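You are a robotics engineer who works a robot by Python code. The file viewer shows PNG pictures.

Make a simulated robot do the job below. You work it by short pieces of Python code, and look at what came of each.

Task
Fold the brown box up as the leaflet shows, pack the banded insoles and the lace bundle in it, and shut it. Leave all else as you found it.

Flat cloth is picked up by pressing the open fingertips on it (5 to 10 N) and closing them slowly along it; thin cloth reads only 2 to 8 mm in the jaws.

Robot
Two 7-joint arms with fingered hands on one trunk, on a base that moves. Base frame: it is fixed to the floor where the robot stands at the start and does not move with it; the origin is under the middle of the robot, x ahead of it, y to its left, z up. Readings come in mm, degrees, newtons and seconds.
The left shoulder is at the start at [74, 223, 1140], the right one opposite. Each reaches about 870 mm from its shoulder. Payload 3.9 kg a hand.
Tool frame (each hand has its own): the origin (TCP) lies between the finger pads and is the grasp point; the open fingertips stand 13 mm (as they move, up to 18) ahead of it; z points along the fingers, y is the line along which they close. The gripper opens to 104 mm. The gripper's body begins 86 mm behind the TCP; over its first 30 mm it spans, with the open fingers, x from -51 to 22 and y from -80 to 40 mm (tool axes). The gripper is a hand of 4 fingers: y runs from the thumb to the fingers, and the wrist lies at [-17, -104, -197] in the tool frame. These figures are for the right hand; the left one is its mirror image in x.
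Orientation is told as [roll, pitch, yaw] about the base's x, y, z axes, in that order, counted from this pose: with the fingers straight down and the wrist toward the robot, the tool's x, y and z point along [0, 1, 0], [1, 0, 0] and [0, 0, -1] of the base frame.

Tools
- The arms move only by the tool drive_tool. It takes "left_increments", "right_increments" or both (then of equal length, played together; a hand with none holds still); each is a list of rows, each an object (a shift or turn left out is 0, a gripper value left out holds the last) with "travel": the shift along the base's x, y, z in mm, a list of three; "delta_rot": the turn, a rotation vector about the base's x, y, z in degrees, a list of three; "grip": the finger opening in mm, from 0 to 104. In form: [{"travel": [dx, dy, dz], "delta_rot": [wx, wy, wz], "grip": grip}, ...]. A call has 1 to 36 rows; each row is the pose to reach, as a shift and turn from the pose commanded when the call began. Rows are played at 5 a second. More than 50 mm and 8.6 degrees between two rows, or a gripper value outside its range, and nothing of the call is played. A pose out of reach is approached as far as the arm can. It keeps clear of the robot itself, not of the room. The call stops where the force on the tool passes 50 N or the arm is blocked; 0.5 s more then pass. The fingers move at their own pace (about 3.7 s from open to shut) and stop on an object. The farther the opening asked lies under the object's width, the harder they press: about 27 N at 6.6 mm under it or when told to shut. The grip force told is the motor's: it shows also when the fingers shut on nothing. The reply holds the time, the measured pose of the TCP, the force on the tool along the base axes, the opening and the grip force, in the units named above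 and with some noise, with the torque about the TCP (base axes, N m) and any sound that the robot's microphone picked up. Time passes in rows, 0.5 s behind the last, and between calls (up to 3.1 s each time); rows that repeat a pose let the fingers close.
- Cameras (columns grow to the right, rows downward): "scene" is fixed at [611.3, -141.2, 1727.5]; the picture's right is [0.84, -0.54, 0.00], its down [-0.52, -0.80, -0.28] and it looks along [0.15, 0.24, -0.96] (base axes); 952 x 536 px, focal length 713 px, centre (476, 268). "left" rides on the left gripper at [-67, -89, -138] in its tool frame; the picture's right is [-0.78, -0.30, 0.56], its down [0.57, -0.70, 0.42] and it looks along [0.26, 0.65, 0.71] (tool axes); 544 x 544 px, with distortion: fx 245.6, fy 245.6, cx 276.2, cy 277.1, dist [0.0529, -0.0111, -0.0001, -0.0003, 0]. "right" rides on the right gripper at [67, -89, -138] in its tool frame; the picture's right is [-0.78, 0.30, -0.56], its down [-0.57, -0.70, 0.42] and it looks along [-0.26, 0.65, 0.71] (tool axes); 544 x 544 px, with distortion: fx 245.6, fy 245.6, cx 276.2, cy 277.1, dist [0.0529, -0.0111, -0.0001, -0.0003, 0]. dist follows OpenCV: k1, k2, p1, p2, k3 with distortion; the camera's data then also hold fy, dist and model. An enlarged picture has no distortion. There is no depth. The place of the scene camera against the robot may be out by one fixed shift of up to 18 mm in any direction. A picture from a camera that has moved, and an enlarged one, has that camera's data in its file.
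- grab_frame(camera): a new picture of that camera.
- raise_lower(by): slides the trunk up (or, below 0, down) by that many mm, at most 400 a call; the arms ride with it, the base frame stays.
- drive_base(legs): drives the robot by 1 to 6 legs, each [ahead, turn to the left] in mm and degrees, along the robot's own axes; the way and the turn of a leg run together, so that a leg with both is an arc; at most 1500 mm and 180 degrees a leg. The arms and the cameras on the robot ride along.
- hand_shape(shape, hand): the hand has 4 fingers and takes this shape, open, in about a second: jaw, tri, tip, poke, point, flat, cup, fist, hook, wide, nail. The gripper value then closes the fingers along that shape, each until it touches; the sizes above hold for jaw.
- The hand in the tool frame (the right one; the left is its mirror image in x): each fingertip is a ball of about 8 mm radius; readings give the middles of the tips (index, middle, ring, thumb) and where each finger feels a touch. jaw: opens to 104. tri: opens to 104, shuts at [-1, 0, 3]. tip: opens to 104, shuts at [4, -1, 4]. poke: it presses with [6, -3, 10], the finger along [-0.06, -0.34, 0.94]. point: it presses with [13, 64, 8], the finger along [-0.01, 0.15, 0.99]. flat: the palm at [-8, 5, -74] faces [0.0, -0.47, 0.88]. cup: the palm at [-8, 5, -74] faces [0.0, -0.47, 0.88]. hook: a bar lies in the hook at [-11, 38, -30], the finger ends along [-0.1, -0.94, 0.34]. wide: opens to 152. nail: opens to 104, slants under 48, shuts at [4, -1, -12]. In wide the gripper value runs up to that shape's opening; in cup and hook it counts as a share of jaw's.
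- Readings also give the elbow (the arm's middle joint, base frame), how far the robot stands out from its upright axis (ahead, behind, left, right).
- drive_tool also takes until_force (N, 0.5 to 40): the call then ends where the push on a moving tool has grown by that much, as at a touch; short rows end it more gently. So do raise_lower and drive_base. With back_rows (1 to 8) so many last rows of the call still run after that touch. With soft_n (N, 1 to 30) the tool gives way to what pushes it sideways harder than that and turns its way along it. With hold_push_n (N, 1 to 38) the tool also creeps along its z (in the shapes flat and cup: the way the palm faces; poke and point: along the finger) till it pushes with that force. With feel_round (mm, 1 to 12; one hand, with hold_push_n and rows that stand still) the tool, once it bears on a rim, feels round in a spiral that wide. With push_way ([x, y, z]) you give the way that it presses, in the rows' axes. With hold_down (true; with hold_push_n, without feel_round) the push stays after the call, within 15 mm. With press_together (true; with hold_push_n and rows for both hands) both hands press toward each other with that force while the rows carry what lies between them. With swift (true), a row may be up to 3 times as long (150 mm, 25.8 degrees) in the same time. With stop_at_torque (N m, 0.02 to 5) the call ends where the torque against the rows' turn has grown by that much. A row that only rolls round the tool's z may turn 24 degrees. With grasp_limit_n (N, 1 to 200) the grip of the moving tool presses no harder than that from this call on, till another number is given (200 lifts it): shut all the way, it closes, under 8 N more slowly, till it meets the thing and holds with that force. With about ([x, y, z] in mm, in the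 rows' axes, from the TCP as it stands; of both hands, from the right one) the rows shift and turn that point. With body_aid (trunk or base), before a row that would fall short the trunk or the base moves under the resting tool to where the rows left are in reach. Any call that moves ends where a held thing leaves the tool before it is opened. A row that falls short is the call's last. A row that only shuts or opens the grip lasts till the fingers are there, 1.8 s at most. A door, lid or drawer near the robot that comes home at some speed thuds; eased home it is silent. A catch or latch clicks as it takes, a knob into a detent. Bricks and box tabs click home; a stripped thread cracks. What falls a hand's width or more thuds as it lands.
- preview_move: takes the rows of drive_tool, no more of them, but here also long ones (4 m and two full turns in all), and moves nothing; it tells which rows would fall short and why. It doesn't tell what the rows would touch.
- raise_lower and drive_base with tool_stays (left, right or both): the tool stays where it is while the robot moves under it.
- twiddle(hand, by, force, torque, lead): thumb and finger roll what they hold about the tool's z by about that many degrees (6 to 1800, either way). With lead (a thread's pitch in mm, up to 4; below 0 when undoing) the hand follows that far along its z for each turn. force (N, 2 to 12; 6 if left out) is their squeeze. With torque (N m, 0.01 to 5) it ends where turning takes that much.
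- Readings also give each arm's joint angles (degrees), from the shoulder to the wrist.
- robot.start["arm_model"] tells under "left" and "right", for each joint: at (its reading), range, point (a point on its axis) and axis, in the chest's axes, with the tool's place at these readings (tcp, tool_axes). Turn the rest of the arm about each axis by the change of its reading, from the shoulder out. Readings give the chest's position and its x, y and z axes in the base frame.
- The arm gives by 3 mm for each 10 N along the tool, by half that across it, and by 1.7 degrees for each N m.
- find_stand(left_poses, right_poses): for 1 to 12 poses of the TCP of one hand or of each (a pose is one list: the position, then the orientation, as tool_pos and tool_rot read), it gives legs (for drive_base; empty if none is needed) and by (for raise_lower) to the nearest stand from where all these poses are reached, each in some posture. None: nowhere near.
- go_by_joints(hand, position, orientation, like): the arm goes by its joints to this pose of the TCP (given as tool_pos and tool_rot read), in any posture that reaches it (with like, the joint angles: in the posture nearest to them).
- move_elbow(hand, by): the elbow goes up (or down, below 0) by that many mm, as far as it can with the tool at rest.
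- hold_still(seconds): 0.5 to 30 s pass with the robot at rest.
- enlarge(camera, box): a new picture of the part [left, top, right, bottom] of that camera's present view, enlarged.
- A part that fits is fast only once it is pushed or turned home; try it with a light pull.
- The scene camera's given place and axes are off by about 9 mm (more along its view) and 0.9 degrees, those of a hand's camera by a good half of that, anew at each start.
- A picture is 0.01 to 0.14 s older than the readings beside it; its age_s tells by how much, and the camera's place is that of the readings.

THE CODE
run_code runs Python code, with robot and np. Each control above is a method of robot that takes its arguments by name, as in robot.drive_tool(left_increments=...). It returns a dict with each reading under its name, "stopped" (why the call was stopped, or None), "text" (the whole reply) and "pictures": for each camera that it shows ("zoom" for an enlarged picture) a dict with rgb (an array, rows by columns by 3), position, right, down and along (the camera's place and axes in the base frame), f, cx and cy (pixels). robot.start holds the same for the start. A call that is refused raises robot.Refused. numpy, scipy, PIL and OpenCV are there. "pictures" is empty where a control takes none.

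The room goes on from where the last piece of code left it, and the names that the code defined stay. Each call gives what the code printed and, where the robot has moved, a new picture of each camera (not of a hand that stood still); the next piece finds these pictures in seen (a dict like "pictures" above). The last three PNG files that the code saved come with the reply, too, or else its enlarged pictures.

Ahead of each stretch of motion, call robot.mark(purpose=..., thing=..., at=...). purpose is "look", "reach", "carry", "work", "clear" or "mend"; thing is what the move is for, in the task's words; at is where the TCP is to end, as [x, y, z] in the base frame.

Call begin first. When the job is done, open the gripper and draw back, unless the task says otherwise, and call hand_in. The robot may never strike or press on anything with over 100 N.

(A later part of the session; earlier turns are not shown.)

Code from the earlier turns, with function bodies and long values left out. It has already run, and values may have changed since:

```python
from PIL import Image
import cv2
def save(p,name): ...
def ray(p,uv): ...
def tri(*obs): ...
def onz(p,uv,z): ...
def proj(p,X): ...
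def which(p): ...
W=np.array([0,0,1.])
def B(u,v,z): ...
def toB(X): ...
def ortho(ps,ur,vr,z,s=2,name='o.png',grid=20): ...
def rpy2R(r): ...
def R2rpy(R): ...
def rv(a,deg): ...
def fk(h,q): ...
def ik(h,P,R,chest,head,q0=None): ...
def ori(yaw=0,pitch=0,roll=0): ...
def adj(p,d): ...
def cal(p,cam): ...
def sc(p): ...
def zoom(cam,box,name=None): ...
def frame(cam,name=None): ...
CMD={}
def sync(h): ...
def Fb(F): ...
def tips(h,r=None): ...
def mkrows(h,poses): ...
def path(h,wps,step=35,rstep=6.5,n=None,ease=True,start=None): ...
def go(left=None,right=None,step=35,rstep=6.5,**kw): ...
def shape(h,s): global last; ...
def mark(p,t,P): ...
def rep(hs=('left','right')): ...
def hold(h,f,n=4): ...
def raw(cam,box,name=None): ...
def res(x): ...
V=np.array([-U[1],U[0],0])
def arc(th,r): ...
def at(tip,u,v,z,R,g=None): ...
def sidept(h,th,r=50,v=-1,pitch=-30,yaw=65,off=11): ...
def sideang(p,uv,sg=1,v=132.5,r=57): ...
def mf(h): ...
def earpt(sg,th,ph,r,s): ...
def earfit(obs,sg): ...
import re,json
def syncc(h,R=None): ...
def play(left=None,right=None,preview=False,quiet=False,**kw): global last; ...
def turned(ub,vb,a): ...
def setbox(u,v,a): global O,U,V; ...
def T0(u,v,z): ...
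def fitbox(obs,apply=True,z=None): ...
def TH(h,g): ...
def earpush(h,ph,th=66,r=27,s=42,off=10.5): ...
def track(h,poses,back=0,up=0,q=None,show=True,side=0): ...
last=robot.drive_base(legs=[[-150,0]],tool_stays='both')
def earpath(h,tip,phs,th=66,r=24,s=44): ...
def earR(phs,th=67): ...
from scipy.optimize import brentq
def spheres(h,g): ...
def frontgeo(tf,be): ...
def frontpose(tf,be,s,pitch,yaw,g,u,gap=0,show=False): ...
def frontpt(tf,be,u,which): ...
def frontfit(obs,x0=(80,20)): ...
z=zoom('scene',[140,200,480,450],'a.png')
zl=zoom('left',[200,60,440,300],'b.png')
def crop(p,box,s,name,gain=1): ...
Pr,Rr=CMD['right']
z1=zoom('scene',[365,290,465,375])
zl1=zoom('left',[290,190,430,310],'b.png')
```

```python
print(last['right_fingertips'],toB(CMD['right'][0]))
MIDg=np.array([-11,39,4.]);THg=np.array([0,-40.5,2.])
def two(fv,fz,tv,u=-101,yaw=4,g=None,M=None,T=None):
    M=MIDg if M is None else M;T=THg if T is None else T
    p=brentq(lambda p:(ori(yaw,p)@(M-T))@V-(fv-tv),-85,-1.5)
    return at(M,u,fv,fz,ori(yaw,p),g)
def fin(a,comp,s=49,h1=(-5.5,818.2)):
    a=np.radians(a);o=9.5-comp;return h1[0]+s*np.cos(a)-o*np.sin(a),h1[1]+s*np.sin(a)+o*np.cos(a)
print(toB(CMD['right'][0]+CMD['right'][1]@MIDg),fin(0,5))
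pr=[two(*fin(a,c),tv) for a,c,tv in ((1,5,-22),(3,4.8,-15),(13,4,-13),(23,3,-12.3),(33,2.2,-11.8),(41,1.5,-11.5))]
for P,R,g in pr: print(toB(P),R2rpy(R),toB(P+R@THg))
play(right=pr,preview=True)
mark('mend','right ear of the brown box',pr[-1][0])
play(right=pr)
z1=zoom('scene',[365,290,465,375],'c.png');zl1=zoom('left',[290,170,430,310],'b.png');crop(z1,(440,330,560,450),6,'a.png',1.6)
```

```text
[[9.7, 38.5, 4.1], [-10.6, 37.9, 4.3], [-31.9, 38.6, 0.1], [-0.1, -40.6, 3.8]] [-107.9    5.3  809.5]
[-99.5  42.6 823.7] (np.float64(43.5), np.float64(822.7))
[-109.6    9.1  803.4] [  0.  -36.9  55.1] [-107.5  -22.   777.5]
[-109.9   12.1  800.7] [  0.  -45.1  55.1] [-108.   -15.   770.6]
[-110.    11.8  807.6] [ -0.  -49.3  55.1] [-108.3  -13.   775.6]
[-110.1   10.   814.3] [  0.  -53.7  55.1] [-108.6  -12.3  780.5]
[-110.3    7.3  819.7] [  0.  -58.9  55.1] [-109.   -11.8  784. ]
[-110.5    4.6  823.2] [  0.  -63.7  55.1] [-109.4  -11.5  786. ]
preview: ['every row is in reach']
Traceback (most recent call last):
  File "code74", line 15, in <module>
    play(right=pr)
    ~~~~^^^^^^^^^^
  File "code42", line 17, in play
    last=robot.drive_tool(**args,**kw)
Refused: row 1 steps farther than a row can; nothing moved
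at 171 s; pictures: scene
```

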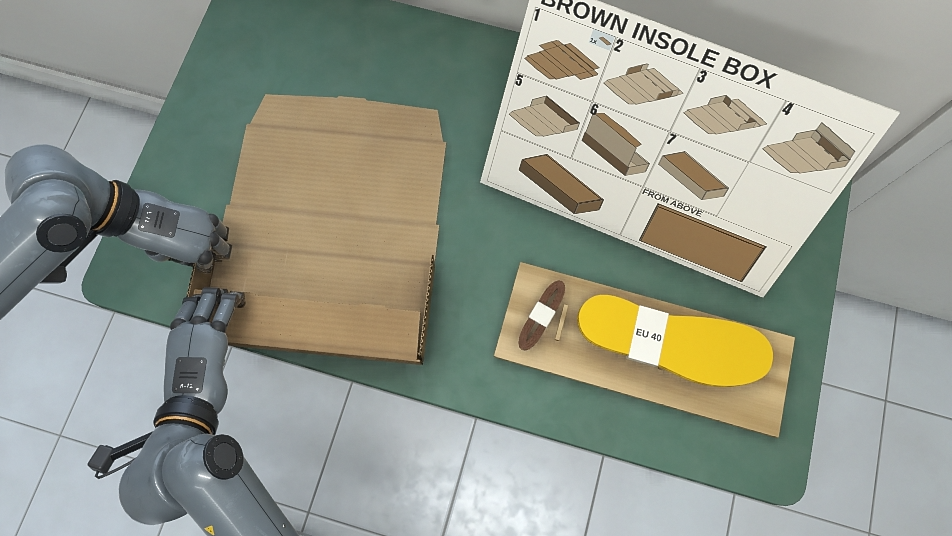

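```python
def MT(g): return np.array([-11,8+g/2,4.]),np.array([0,-9.5-g/2,3.5])
def two(fv,fz,tv,g,u=-100,yaw=4):
    M,T=MT(g);p=brentq(lambda p:(ori(yaw,p)@(M-T))@V-(fv-tv),-85,-.5);return at(M,u,fv,fz,ori(yaw,p),g)
pr=[two(*fin(a,c),tv,g) for a,c,tv,g in ((1,5,-23,57),(2,4.8,-18.5,52),(4,4.6,-15,48))]
for P,R,g in pr: print(toB(P),R2rpy(R),toB(P+R@MT(g)[1]))
play(right=pr);print(last['right_fingertips'])
zl1=zoom('left',[290,170,430,310],'b.png')
```

```text
[-108.6    8.7  809.7] [  0.  -28.3  55.1] [-106.4  -23.   788.6]
[-108.8   10.9  811.8] [  0.  -28.7  55.1] [-106.7  -18.5  791.6]
[-108.9   12.5  814.4] [  0.  -29.2  55.1] [-107.  -15.  795.]
t 171.8 stopped: None {'left_still pressing with': 25}
  left tcp [-143.5   97.1  803.1] rpy [  0.5   0.3 -90.8] F [-1.2 -0.1 24.2] gap 0.0 26.6 q [ 38  36 -28  84  76 -77 -49]
    tips [-144.5   89.8  799.4] [-143.5  107.7  801.9] [-143.5  126.7  803.3] [-157.7   96.9  801.2]
    touch [-149.4   89.8  800.3] [-150.   108.4  800.1] [-149.2  126.2  803.3] [-152.5   96.9  801. ]
  right tcp [-109.     9.8  818.2] rpy [ -0.2 -29.2   4.5] F [ 0.2 -1.7  3.4] gap 48.9 0.1 q [  16   13  -41  111  162   58 -140]
    tips [-121.8   38.9  830.6] [-100.1   38.8  830.5] [-79.1  40.6 833.7] [-106.8  -19.1  798.2]
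    touch None [-100.8   40.9  822. ] None None
[[10.5, 32.2, 3.8], [-11.1, 30.6, 3.1], [-32.2, 32.3, 0.4], [0.1, -35.0, 3.3]]
at 172 s; pictures: scene, right, b.png
```

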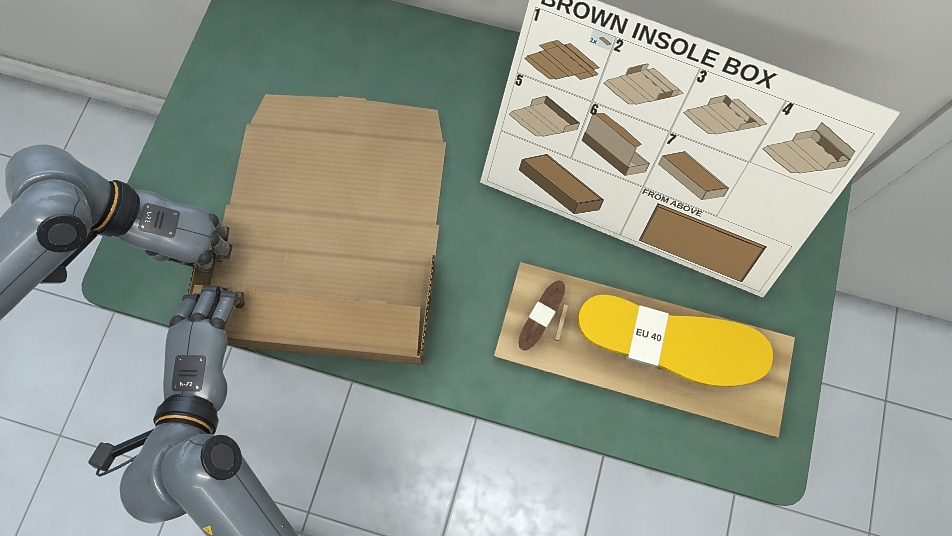

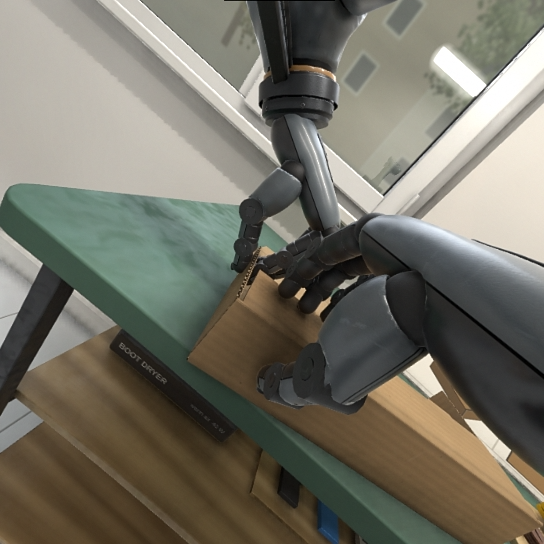

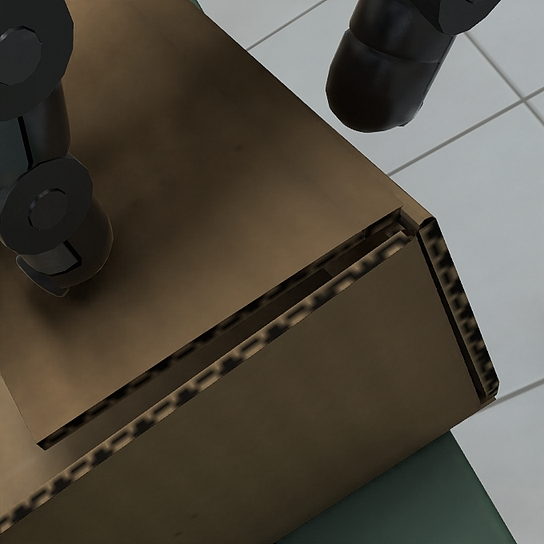

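```python
pr=[two(*fin(a,c,s,(-4.5,818.2)),tv,48) for a,c,s,tv in ((7,4.2,45.5,-13),(14,3.6,44.5,-11),(22,3,44,-10),(30,2.3,44,-9.5),(37,1.8,44,-9.5),(42,1.3,44,-9.5))]
for P,R,g in pr: print(toB(P),R2rpy(R),toB(P+R@MT(g)[1]))
play(right=pr);print(last['right_fingertips'])
z1=zoom('scene',[365,290,465,375],'c.png');zl1=zoom('left',[230,90,440,300],'b.png');crop(z1,(440,330,590,450),6,'a.png',1.6)
```

```text
[-109.    11.4  812.8] [ -0.  -37.3  55.1] [-107.3  -13.   789.7]
[-109.2   10.7  815.4] [  0.  -43.8  55.1] [-107.7  -11.   789.7]
[-109.3    9.2  819.1] [  0.  -49.2  55.1] [-108.   -10.   791.5]
[-109.4    7.3  822.9] [  0.  -54.1  55.1] [-108.3   -9.5  793.7]
[-109.6    5.1  825.7] [  0.  -58.3  55.1] [-108.5   -9.5  795.4]
[-109.7    3.3  827.5] [  0.  -61.7  55.1] [-108.8   -9.5  796.3]
t 173.5 stopped: None {'left_still pressing with': 25}
  left tcp [-143.6   97.2  803.1] rpy [  0.5   0.3 -90.8] F [-1.8  0.1 24.6] gap 0.0 27.5 q [ 38  36 -28  84  76 -77 -50]
    tips [-144.5   89.9  799.4] [-143.5  107.8  801.9] [-143.6  126.8  803.3] [-157.8   97.   801.2]
    touch [-149.7   90.2  799.9] [-149.2  108.2  801.3] [-149.2  125.9  803.6] [-152.5   97.4  800.8]
  right tcp [-109.7    0.4  828.2] rpy [ -0.4 -61.5   4.8] F [ 0.8 -2.7 -2.2] gap 46.9 4.8 q [  3  13 -51 110 101  38 -97]
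    tips [-119.8   16.6  851.5] [-99.7  19.6 853.8] [-78.8  15.7 851.9] [-108.4  -13.1  796.5]
    touch None [-96.   26.9 847.6] None [-108.2   -5.4  797.5]
[[8.8, 28.6, 3.7], [-11.5, 31.2, 3.9], [-32.0, 26.9, 0.0], [-0.1, -34.3, 3.2]]
at 174 s; pictures: scene, right, c.png, b.png, a.png
```

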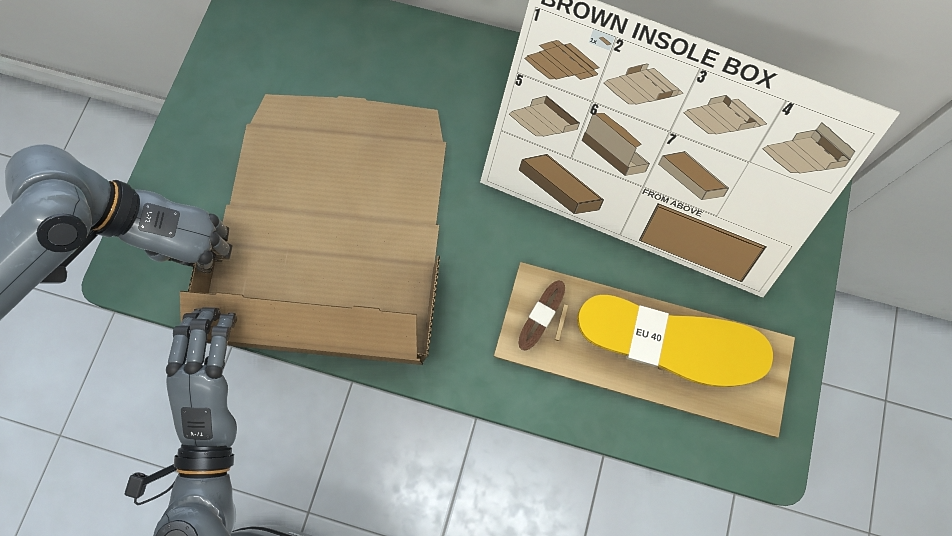

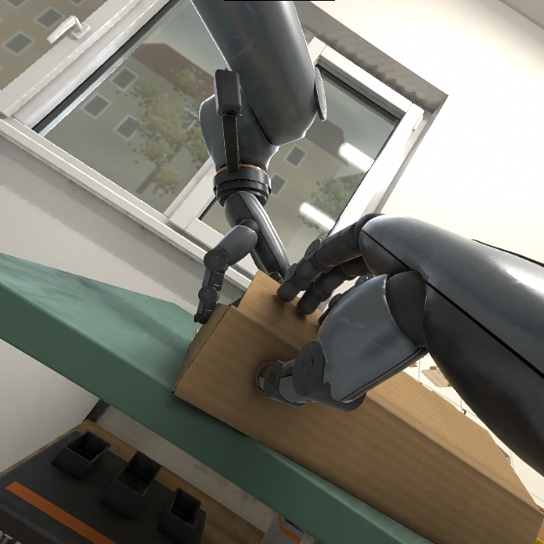

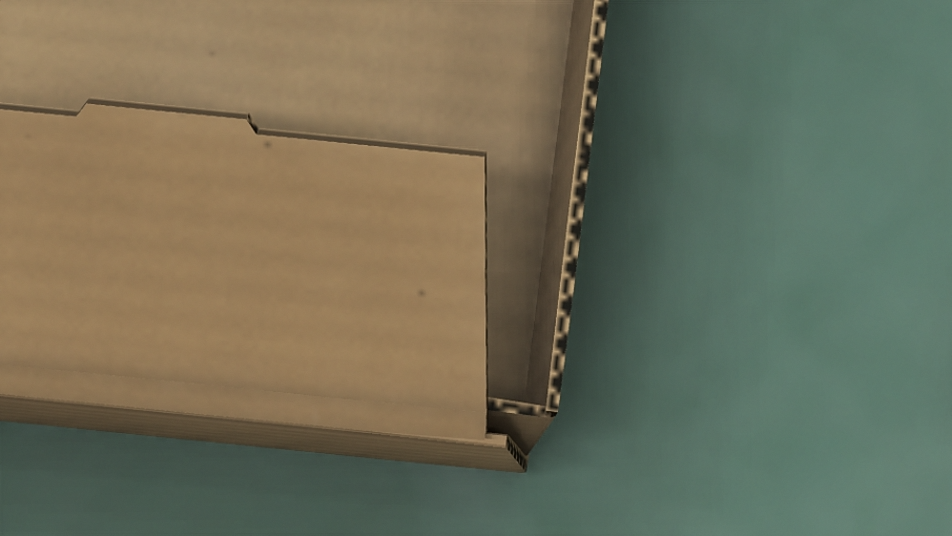

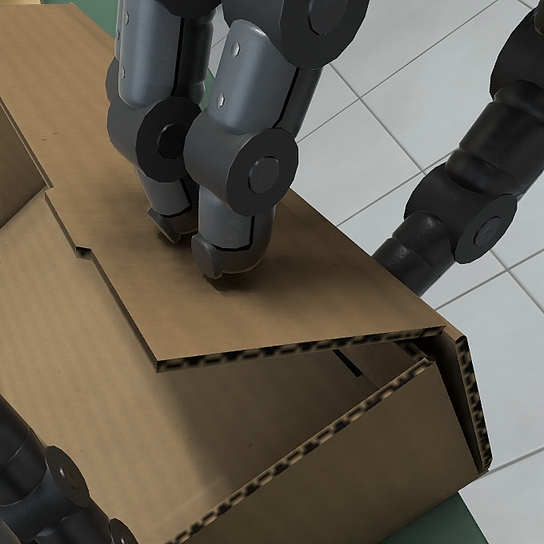

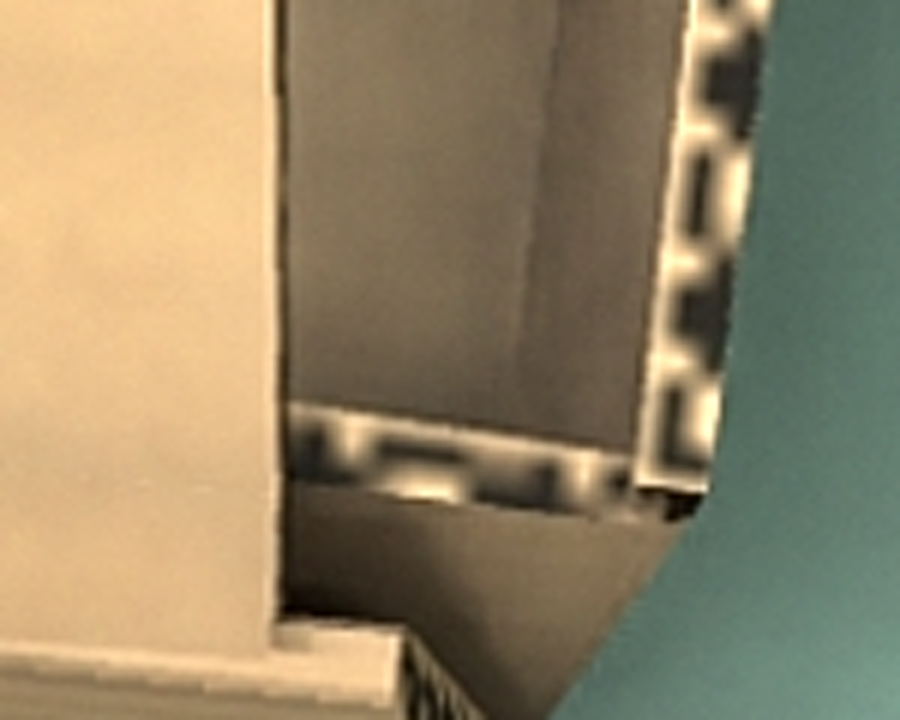

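```python
pr=[two(*fin(a,c,s,(-4.5,818.2)),tv,48) for a,c,s,tv in ((37,1.8,44.5,-9.7),(28,2.5,44.5,-10),(18,3.3,44.5,-10.8),(8,4.2,44.5,-12.5),(0,5,44.5,-15))]
M,T=MT(48)
pr+=[at(M,-100,*fin(a,c,37,(3,818.2)),ori(4,p),48) for a,c,p in ((-6,7,-28),(-13,8,-25),(-20,8,-23))]
for P,R,g in pr: print(toB(P),R2rpy(R),toB(P+R@M),toB(P+R@T))
play(right=pr,preview=True)
mark('work','fold the inner front wall over',pr[-1][0])
play(right=pr);print(last['right_fingertips'])
z1=zoom('scene',[365,290,465,375],'c.png');zl1=zoom('left',[230,90,440,300],'b.png');crop(z1,(440,330,590,450),6,'a.png',1.6)
```

```text
[-109.5    5.2  826.2] [  0.  -57.7  55.1] [-100.    26.4  851.1] [-108.5   -9.7  796. ]
[-109.4    7.9  822.6] [  0.  -51.9  55.1] [-100.    31.5  845.3] [-108.1  -10.   794.1]
[-109.2   10.   817.7] [  0.  -45.8  55.1] [-100.    35.9  837.8] [-107.8  -10.8  791.3]
[-109.1   11.   812.3] [  0.  -39.7  55.1] [-100.    38.8  829.6] [-107.4  -12.5  788.2]
[-109.    10.6  808. ] [ -0.  -34.3  55.1] [-100.    40.   822.7] [-107.2  -15.   786.2]
[-108.9    9.2  805.3] [ -0.  -28.   55.1] [-100.    40.1  816.8] [-106.9  -18.6  786.5]
[-108.8    8.   801.4] [  0.  -25.   55.1] [-100.    39.4  811.3] [-106.8  -20.8  784.1]
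[-108.8    6.6  798.1] [  0.  -23.   55.1] [-100.    38.3  807. ] [-106.8  -22.8  781.8]
preview: ['every row is in reach']
t 175.5 stopped: stopped in row 6 (right hand): the held thing left the tool; the commanded pose is now the measured one {'left_still pressing with': 25}
  left tcp [-143.5   97.2  803.1] rpy [  0.5   0.3 -90.8] F [-1.5 -0.2 24.5] gap 0.0 27.1 q [ 38  36 -28  84  76 -77 -50]
    tips [-144.4   90.   799.4] [-143.5  107.8  801.9] [-143.5  126.8  803.3] [-157.7   97.   801.2]
    touch [-150.2   90.6  800.2] [-149.4  108.5  800.4] [-148.6  126.8  803.5] [-152.6   98.   801.6]
  right tcp [-109.3    7.9  813.1] rpy [  0.  -29.9   4.7] F [ 1.  -0.7  3.8] gap 48.5 0.0 q [  16   14  -42  111  161   57 -138]
    tips [-121.9   37.1  824.3] [-101.2   39.   826.7] [-79.5  38.6 828.8] [-107.5  -18.3  794.2]
    touch [-121.8   36.8  817.7] [-103.2   42.9  818.2] None None
[[10.2, 31.7, 5.3], [-10.6, 33.1, 3.3], [-32.2, 32.2, 0.4], [0.4, -32.2, 3.3]]
at 175 s; pictures: scene, right, c.png, b.png, a.png
```

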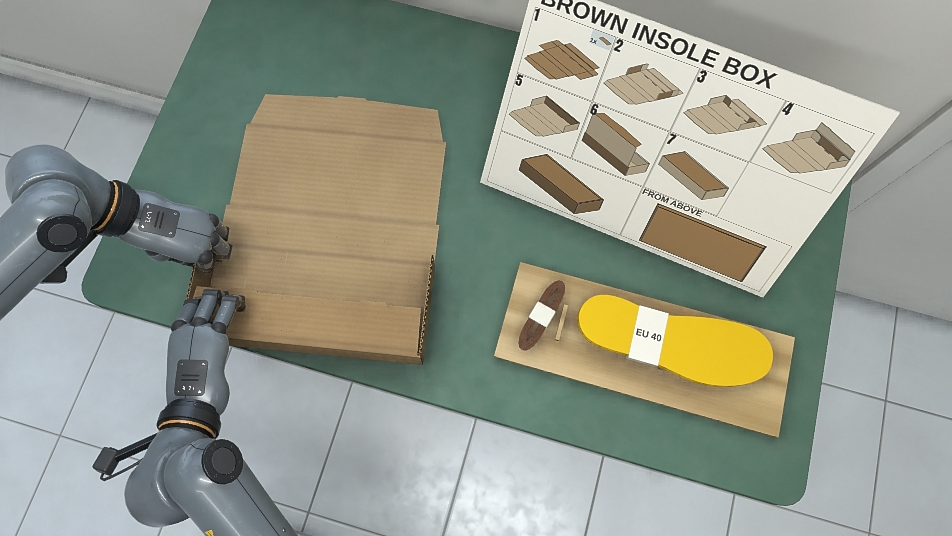

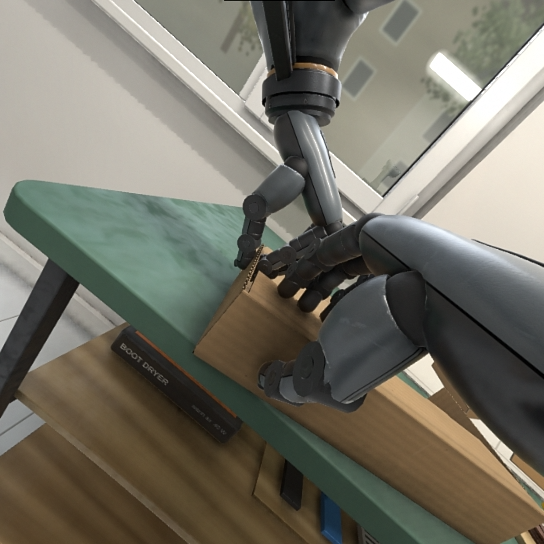

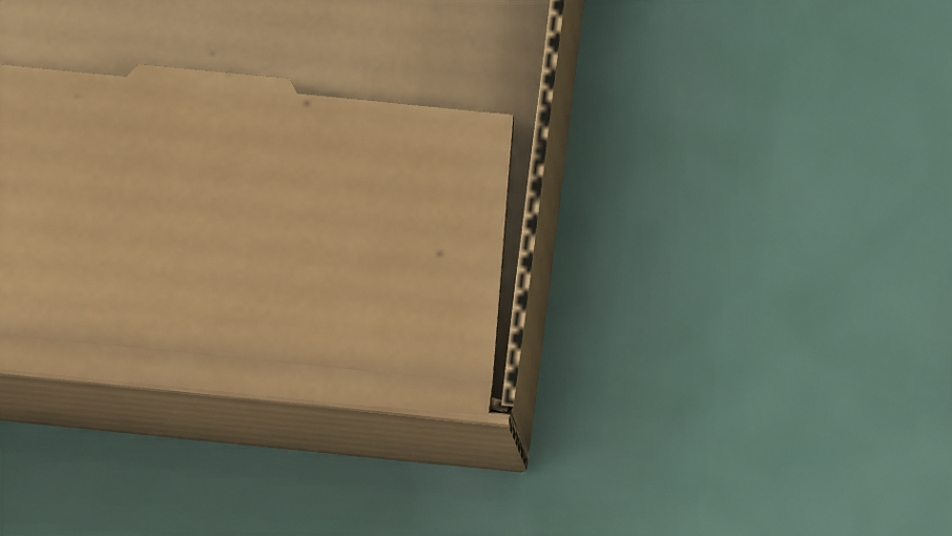

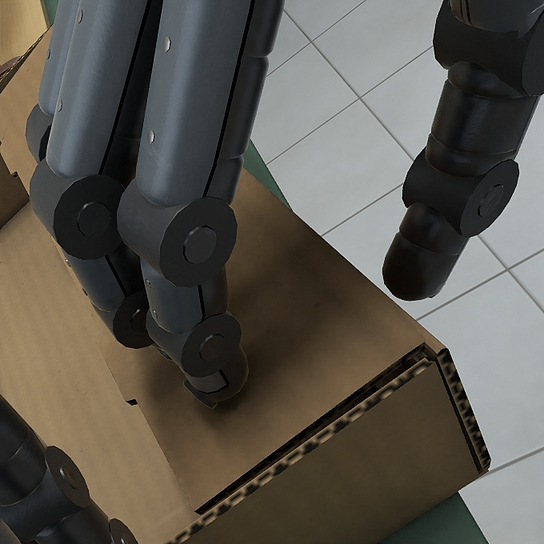

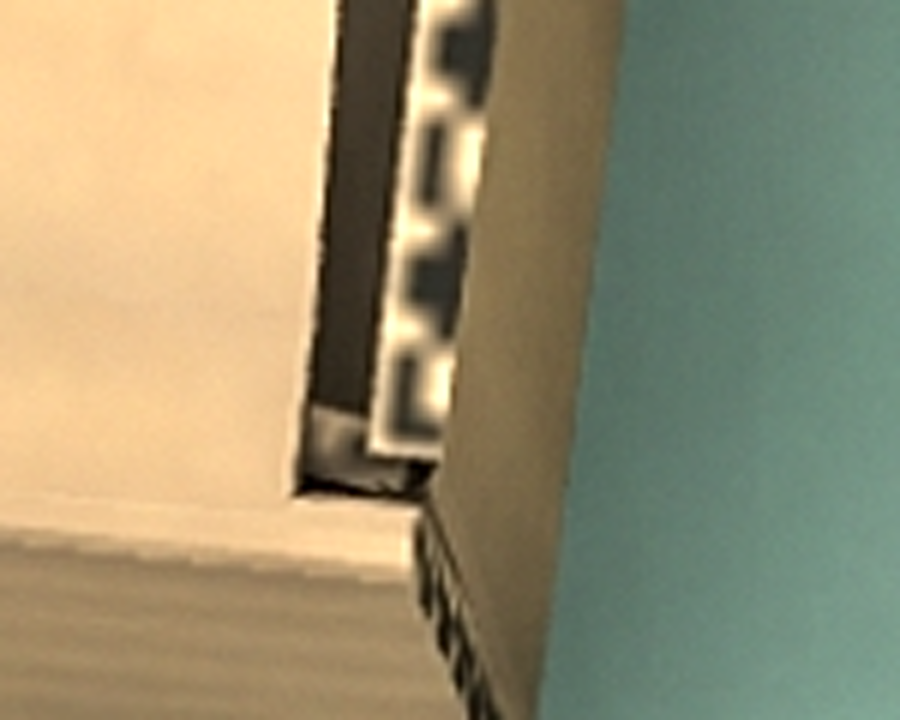

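```python
syncc('right',rpy2R(last['right_tool_rot']));print(toB(CMD['right'][0]))
pr=[at(M,-100,v,z,ori(4,p),48) for v,z,p in ((39.5,819,-28),(38.5,813,-26),(37.5,808,-24),(36,804,-23))]
play(right=pr,preview=True)
play(right=pr);print(last['right_fingertips'])
z1=zoom('scene',[365,290,465,375],'c.png');zl1=zoom('left',[230,90,440,300],'b.png');crop(z1,(440,330,590,450),6,'a.png',1.6)
```

```text
[-109.3    9.4  809.1]
preview: ['every row is in reach']
t 176.8 stopped: None {'left_still pressing with': 25}
  left tcp [-144.1   96.6  803.4] rpy [  0.5   0.3 -90.8] F [ 1.6  0.9 24.8] gap 0.0 26.8 q [ 38  36 -28  84  76 -77 -50]
    tips [-145.    89.4  799.7] [-144.   107.2  802.2] [-144.1  126.2  803.6] [-158.3   96.5  801.5]
    touch [-148.7   89.7  800.6] [-149.6  107.3  801.6] [-150.5  125.6  804.2] [-153.3   96.6  801.3]
  right tcp [-109.7    3.8  802.4] rpy [  0.5 -23.9   4. ] F [0.2 3.  9.4] gap 49.6 0.2 q [  10    6  -35  109  164   58 -151]
    tips [-121.9   33.9  812.3] [-100.9   38.2  812.2] [-79.7  35.7 814.8] [-108.2  -24.2  786.3]
    touch [-121.5   33.3  806.7] [-104.9   38.1  803.5] None None
[[10.0, 32.2, 3.5], [-11.2, 34.7, 4.6], [-32.2, 32.2, 0.4], [0.4, -32.2, 3.3]]
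at 177 s; pictures: scene, right, c.png, b.png, a.png
```

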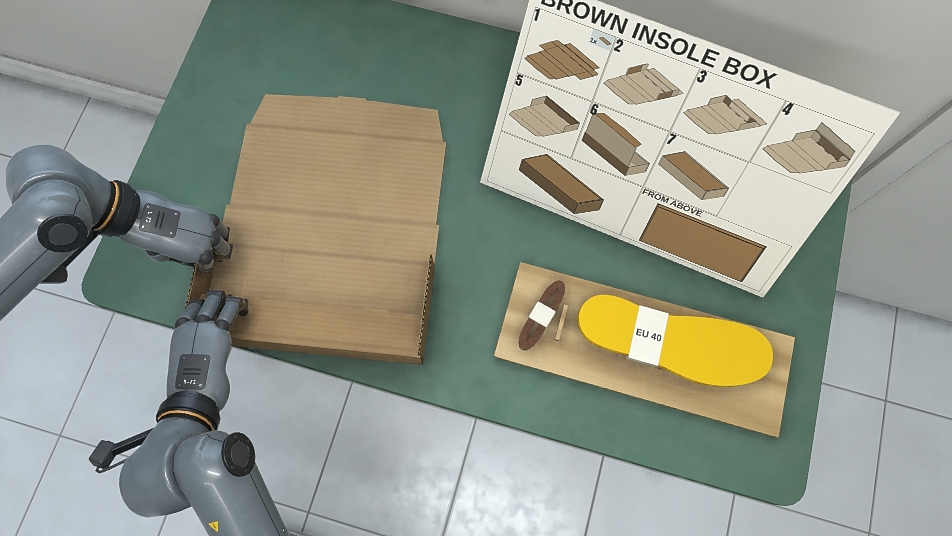

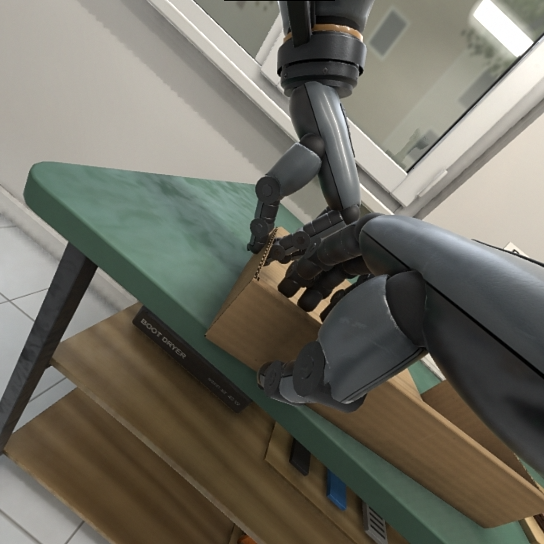

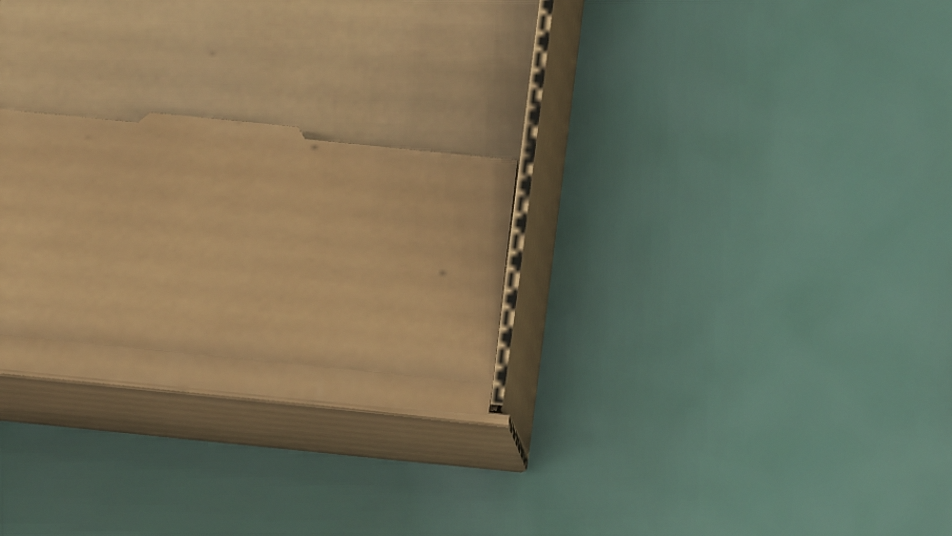

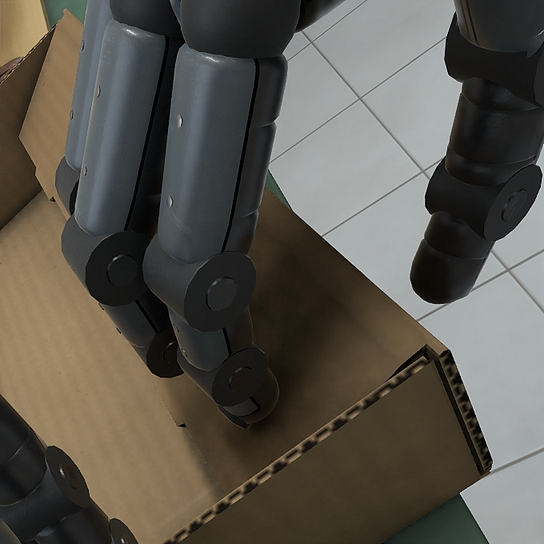

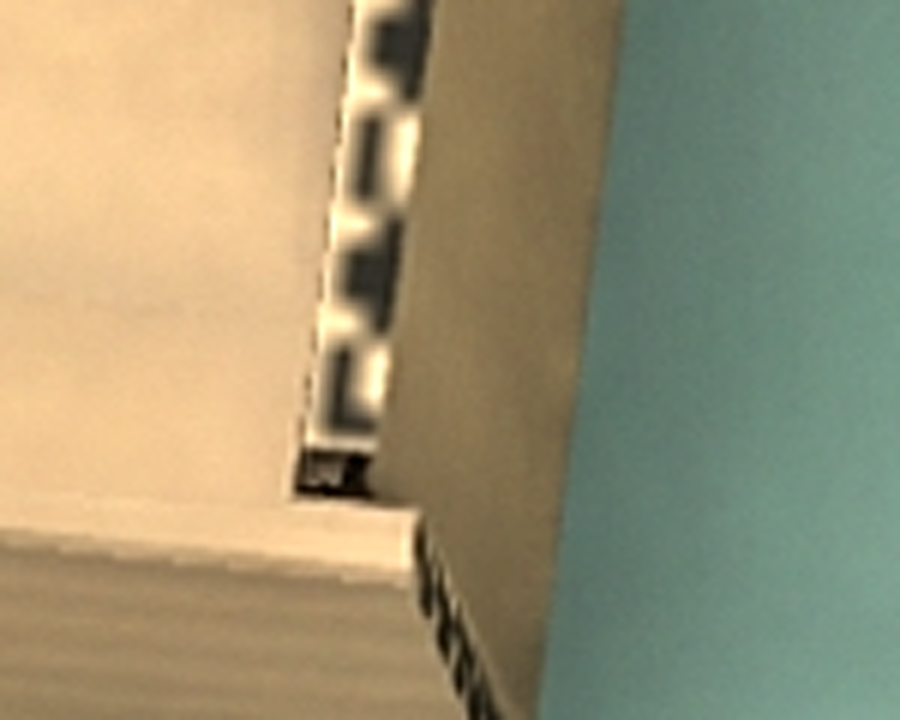

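```python
pr=[at(MT(g)[0],-99,v,z,ori(y,p),g) for v,z,p,g,y in ((35,801,-23,43,4),(33.5,798.5,-22,38,4),(31.5,795.5,-22,33,3),(28.5,792,-21,28,3),(24.5,788.5,-20,23,3),(20.5,786,-20,18,2))]
for P,R,g in pr: print(toB(P),toB(P+R@MT(g)[1]))
play(right=pr+[(B(-108,1,781),ori(2,-18),18)],preview=True)
play(right=pr);print(last['right_fingertips'])
z1=zoom('scene',[290,270,450,380],'c.png');zl1=zoom('left',[200,70,440,300],'b.png')
```

```text
[-108.     5.6  793.2] [-106.1  -21.5  777.8]
[-108.1    6.3  792.1] [-106.4  -18.8  778.2]
[-108.7    6.7  790. ] [-107.5  -16.   777. ]
[-108.8    6.   787.9] [-107.8  -14.7  776.2]
[-109.     4.3  785.6] [-108.   -14.3  775.1]
[-109.4    2.8  783.9] [-108.8  -13.4  774.3]
preview: ['every row is in reach']
t 178.6 stopped: None {'left_still pressing with': 25}
  left tcp [-144.    96.6  803.4] rpy [  0.5   0.3 -90.8] F [ 0.5  0.2 24.3] gap 0.0 26.9 q [ 38  36 -28  84  76 -77 -50]
    tips [-144.9   89.3  799.7] [-144.   107.2  802.2] [-144.   126.2  803.6] [-158.2   96.4  801.5]
    touch [-149.2   89.5  800. ] [-149.8  107.5  801.7] [-149.5  125.4  804.2] [-153.4   95.9  801. ]
  right tcp [-110.9    2.5  792.2] rpy [  0.3 -20.6   2.3] F [-0.4  2.2  9.7] gap 44.9 4.8 q [  10    3  -35  107  163   61 -151]
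    tips [-122.9   33.   799.7] [-100.5   34.4  800.4] [-80.4  31.5 802.9] [-110.3  -21.3  781.3]
    touch [-121.9   28.9  795.6] [-100.3   30.1  796. ] [-80.1  26.8 797.5] None
[[10.8, 31.6, 3.9], [-11.6, 32.3, 3.3], [-31.6, 29.7, -0.4], [0.4, -26.1, 1.8]]
at 181 s; pictures: scene, right, c.png, b.png
```

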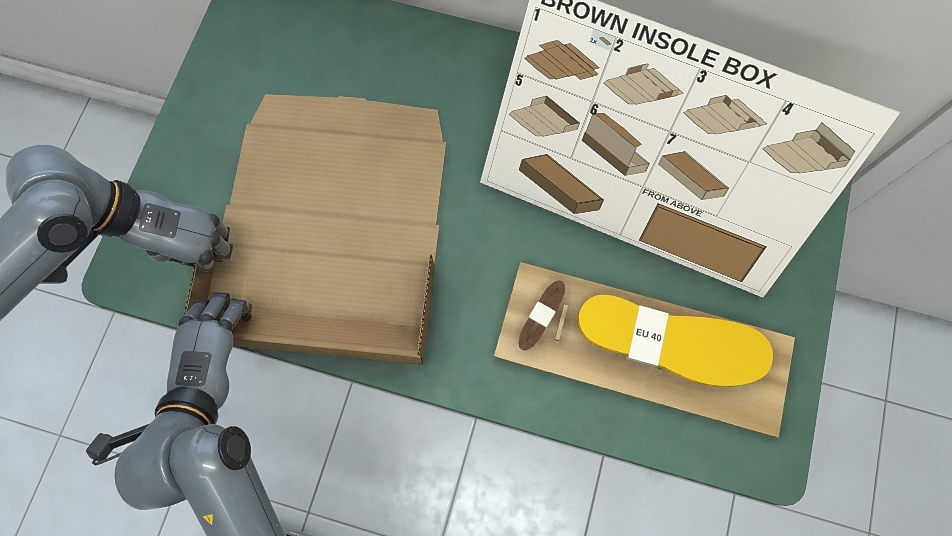

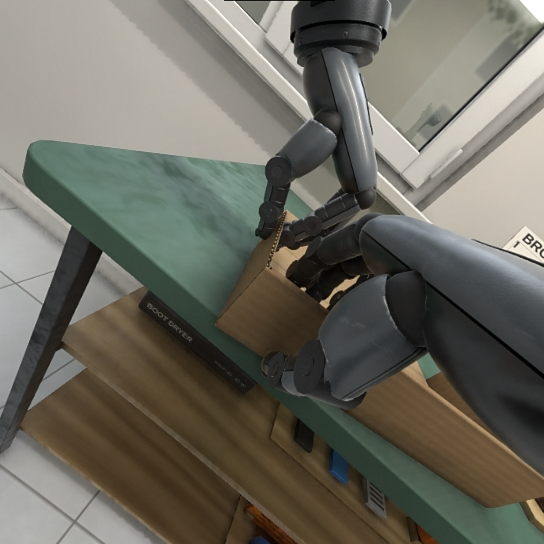

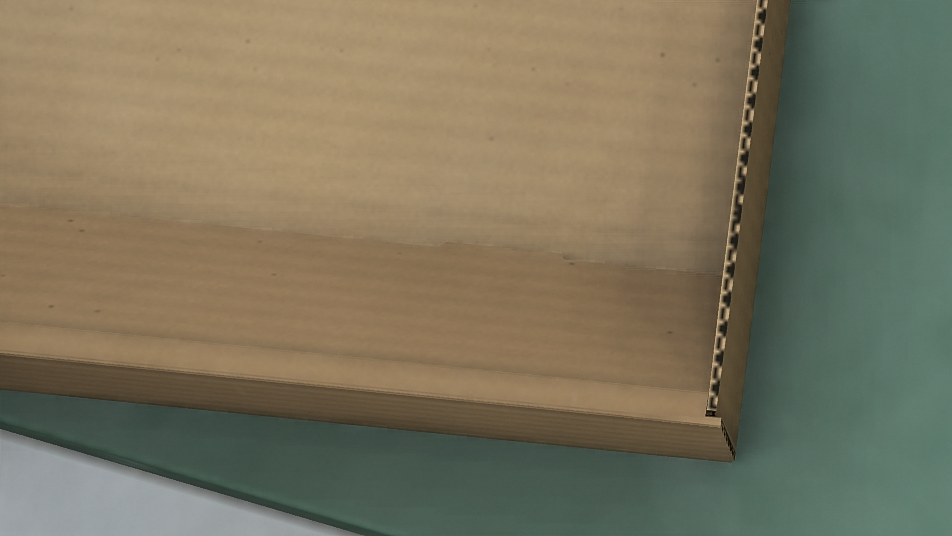

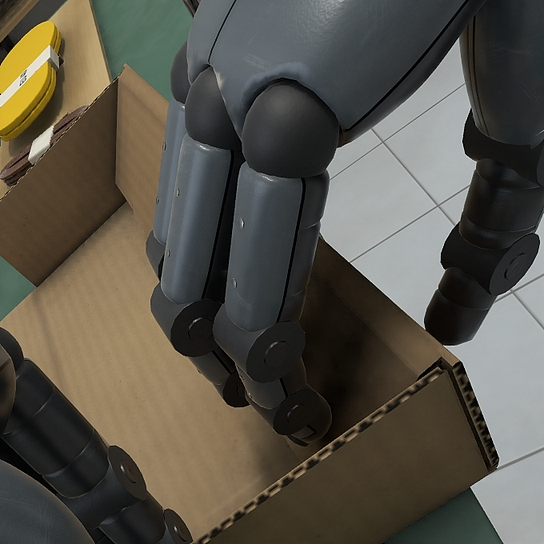

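```python
Pr,Rr=CMD['right']
mark('work','press the inner front wall against the ears',Pr)
play(right=[(Pr+V*1.5,Rr,10),(Pr+V*2+W*1,Rr,0),(Pr+V*2+W*1,Rr,0),(Pr+V*2+W*1,Rr,0)]);print(last['right_fingertips']);print([l for l in last['text'].split('\n') if 'sound' in l or 'click' in l or 'hear' in l])
z1=zoom('scene',[290,270,450,380],'c.png');zl1=zoom('left',[200,70,440,300],'b.png')
```

```text
t 183.3 stopped: None {'left_mean force': [0.28, -0.7, 24.54], 'left_still pressing with': 25, 'right_mean force': [1.04, 1.91, 5.7]}
  left tcp [-144.    96.6  803.4] rpy [  0.5   0.3 -90.8] F [ 1.2 -0.5 25.1] gap 0.0 27.1 q [ 38  36 -28  84  76 -77 -50]
    tips [-144.9   89.3  799.7] [-144.   107.2  802.2] [-144.   126.2  803.6] [-158.2   96.4  801.5]
    touch [-148.2   90.1  800.6] [-149.6  107.5  801.1] [-150.4  125.5  804.3] [-151.9   97.1  801. ]
  right tcp [-109.6    4.5  789.3] rpy [  0.3 -20.2   2.2] F [-0.   2.4  5.8] gap 44.7 4.6 q [  12    5  -36  106  164   62 -149]
    tips [-121.6   35.1  796.6] [-99.3  36.4 797.3] [-79.1  33.5 799.8] [-109.2  -19.3  778.6]
    touch [-121.1   31.3  793.1] [-98.8  32.4 791.9] [-78.8  28.8 794.6] None
[[10.8, 31.6, 3.9], [-11.6, 32.3, 3.3], [-31.6, 29.7, -0.4], [0.4, -26.1, 1.8]]
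[]
at 186 s; pictures: scene, c.png, b.png
```

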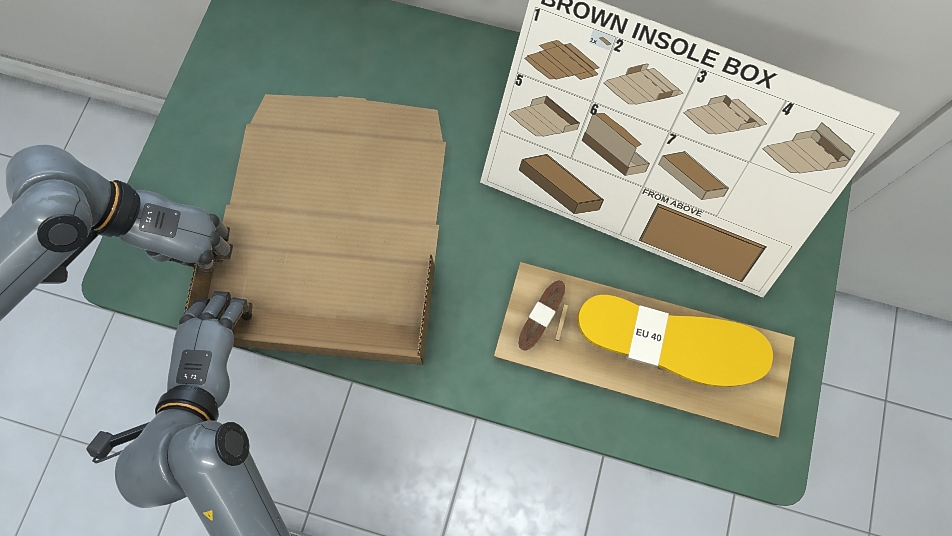

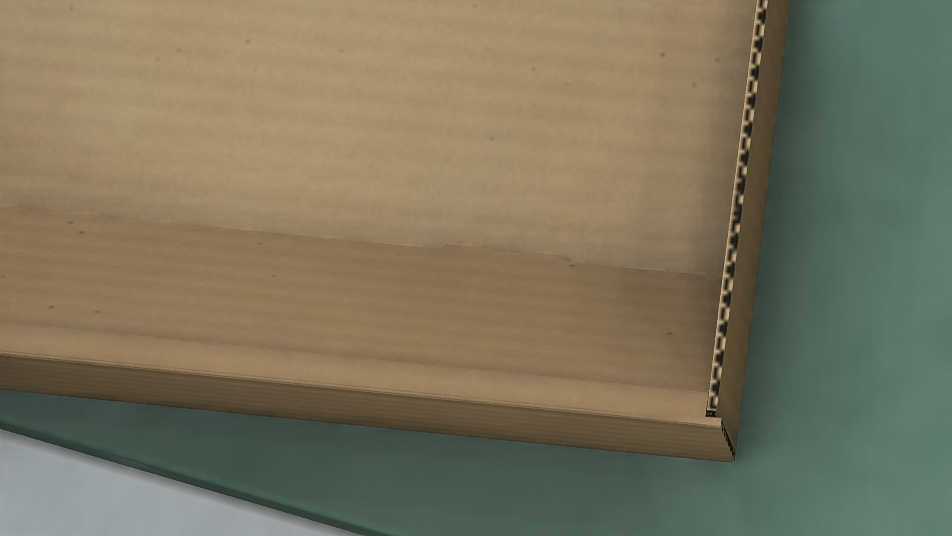

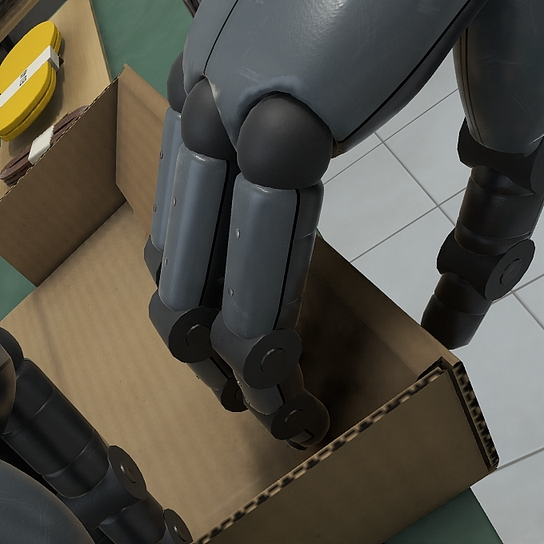

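```python
def snd(): 
    s=[l for l in last['text'].split('\n') if re.search('sound|click|hear|thud|crack|micro',l)]
    if s: print('SOUND',s)
_rep=rep
def rep(hs=('left','right')): _rep(hs);snd()
Pr,Rr=CMD['right']
pr=[(Pr+V*a+W*b,Rr,None) for a,b in ((-2,-2),(-5.5,-5),(-11,-8.5),(-17.5,-11.5),(-22,-13))]
play(right=pr+[(Pr-V*34-W*14,Rr,None)],preview=True)
mark('work','press the inner front wall against the ears',pr[-1][0])
play(right=pr);print(last['right_fingertips'])
z1=zoom('scene',[290,270,450,380],'c.png');zl1=zoom('left',[200,70,440,300],'b.png')
```

```text
preview: ['every row is in reach']
t 189.4 stopped: None {'left_still pressing with': 25}
  left tcp [-144.2   95.1  802.7] rpy [  0.4   0.2 -90.9] F [ 0.9 -5.4 27.6] gap 0.0 26.6 q [ 38  36 -28  84  76 -77 -49]
    tips [-145.1   87.9  799.1] [-144.1  105.8  801.5] [-143.5  124.2  802.6] [-158.4   95.   800.7]
    touch [-149.5   88.9  799.5] [-150.1  107.   800.8] [-149.4  124.4  802.9] [-152.5   95.8  800.4]
  right tcp [-110.9  -11.3  780.7] rpy [  0.1 -20.8   2.3] F [-1.9 17.1 10.6] gap 42.8 13.8 q [  14   11  -41  109  164   64 -142]
    tips [-122.4   22.7  788.9] [-101.2   23.4  789.7] [-79.7  22.2 792.5] [-111.2  -25.3  774.3]
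    touch [-122.4   18.   787.5] [-101.    17.5  787.2] [-80.   17.1 790.1] None
[[10.2, 35.1, 4.6], [-11.0, 35.3, 3.8], [-32.5, 34.3, 0.4], [0.9, -15.3, 1.0]]
at 191 s; pictures: scene, right, c.png, b.png
```

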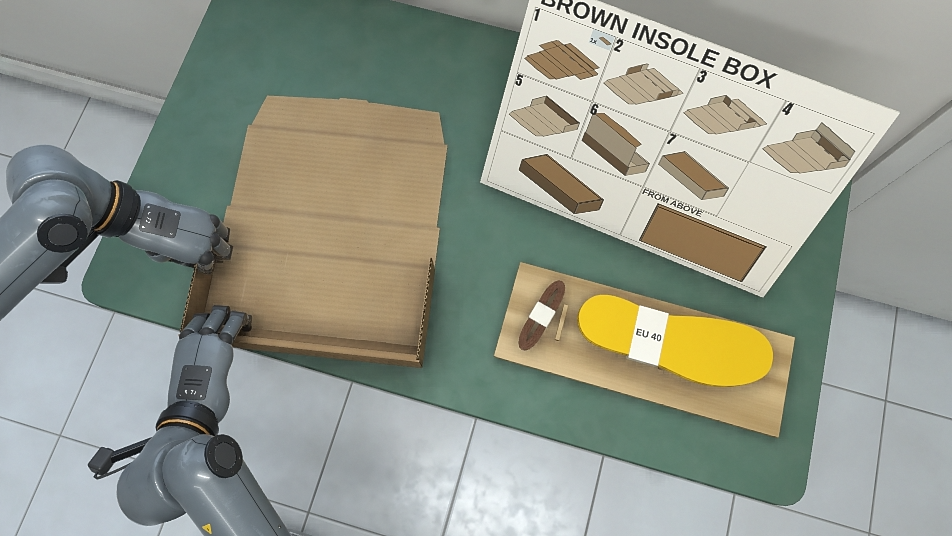

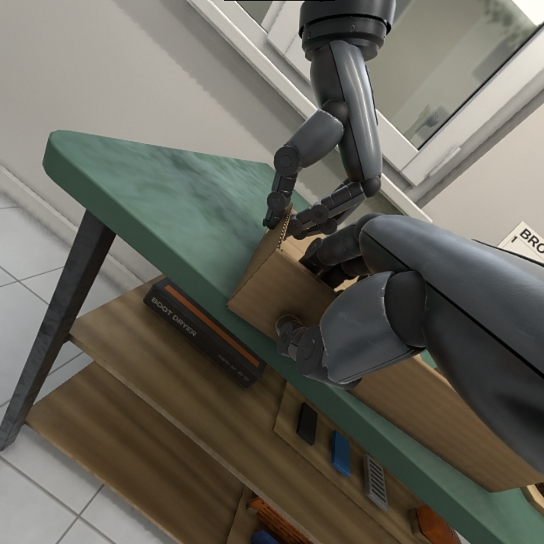

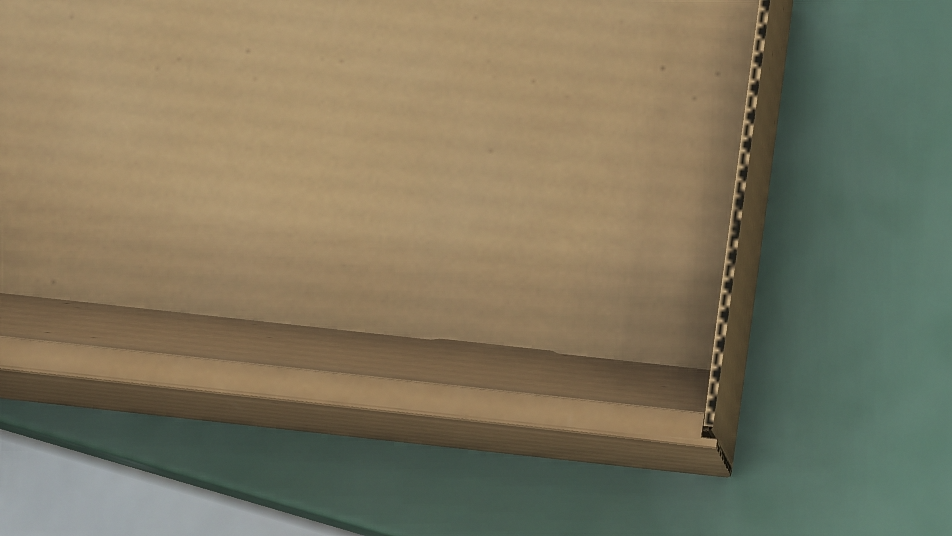

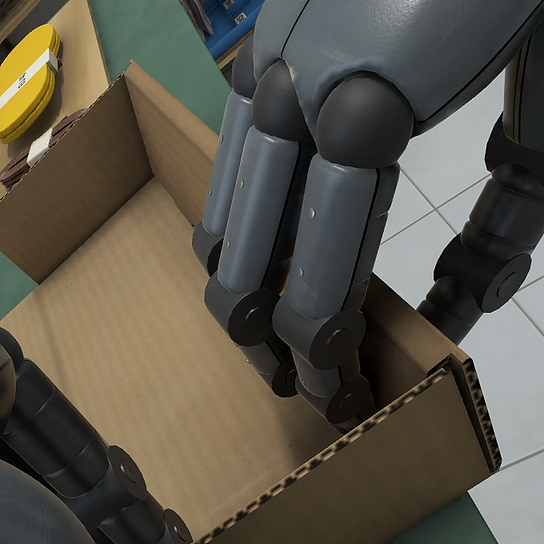

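```python
Pr,Rr=CMD['right'];print(toB(Pr))
pr=[(Pr+V*a+W*b,Rr,None) for a,b in ((4,-1),(8,-5),(11,-10),(11,-11),(6,-10),(0,-8),(-5,-6),(-9,-4.5))]
play(right=pr,preview=True)
play(right=pr);print(last['right_fingertips'])
z1=zoom('scene',[290,270,450,380],'c.png');zl1=zoom('left',[200,70,440,300],'b.png')
```

```text
[-109.9  -16.4  773.2]
preview: ['every row is in reach']
t 193.0 stopped: None {'left_still pressing with': 25}
  left tcp [-141.    93.3  802.1] rpy [  0.1   0.1 -91.2] F [  3.5 -14.8  27.4] gap 0.0 27.1 q [ 38  36 -28  85  77 -78 -49]
    tips [-142.    86.   798.5] [-140.9  103.9  800.8] [-140.2  122.1  801.1] [-155.2   93.2  800.1]
    touch [-146.3   86.6  798.6] [-145.9  104.3  799.6] [-145.8  122.7  801.4] [-148.6   93.4  800.3]
  right tcp [-110.   -18.4  781.4] rpy [  0.3 -21.4   2.3] F [-4.6 29.  15.2] gap 35.3 27.1 q [  13   11  -41  110  163   63 -141]
    tips [-120.8   13.1  789.7] [-100.4   13.3  788.3] [-79.2  11.6 791.6] [-113.1  -19.4  785.8]
    touch [-121.6    9.1  789.3] [-99.6   8.2 787.3] [-79.5   6.9 789.9] [-112.9  -11.8  785.4]
[[9.5, 32.7, 3.9], [-10.9, 31.6, 4.9], [-32.0, 30.5, 0.8], [3.1, 0.8, -4.4]]
at 193 s; pictures: scene, right, left, c.png, b.png
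```

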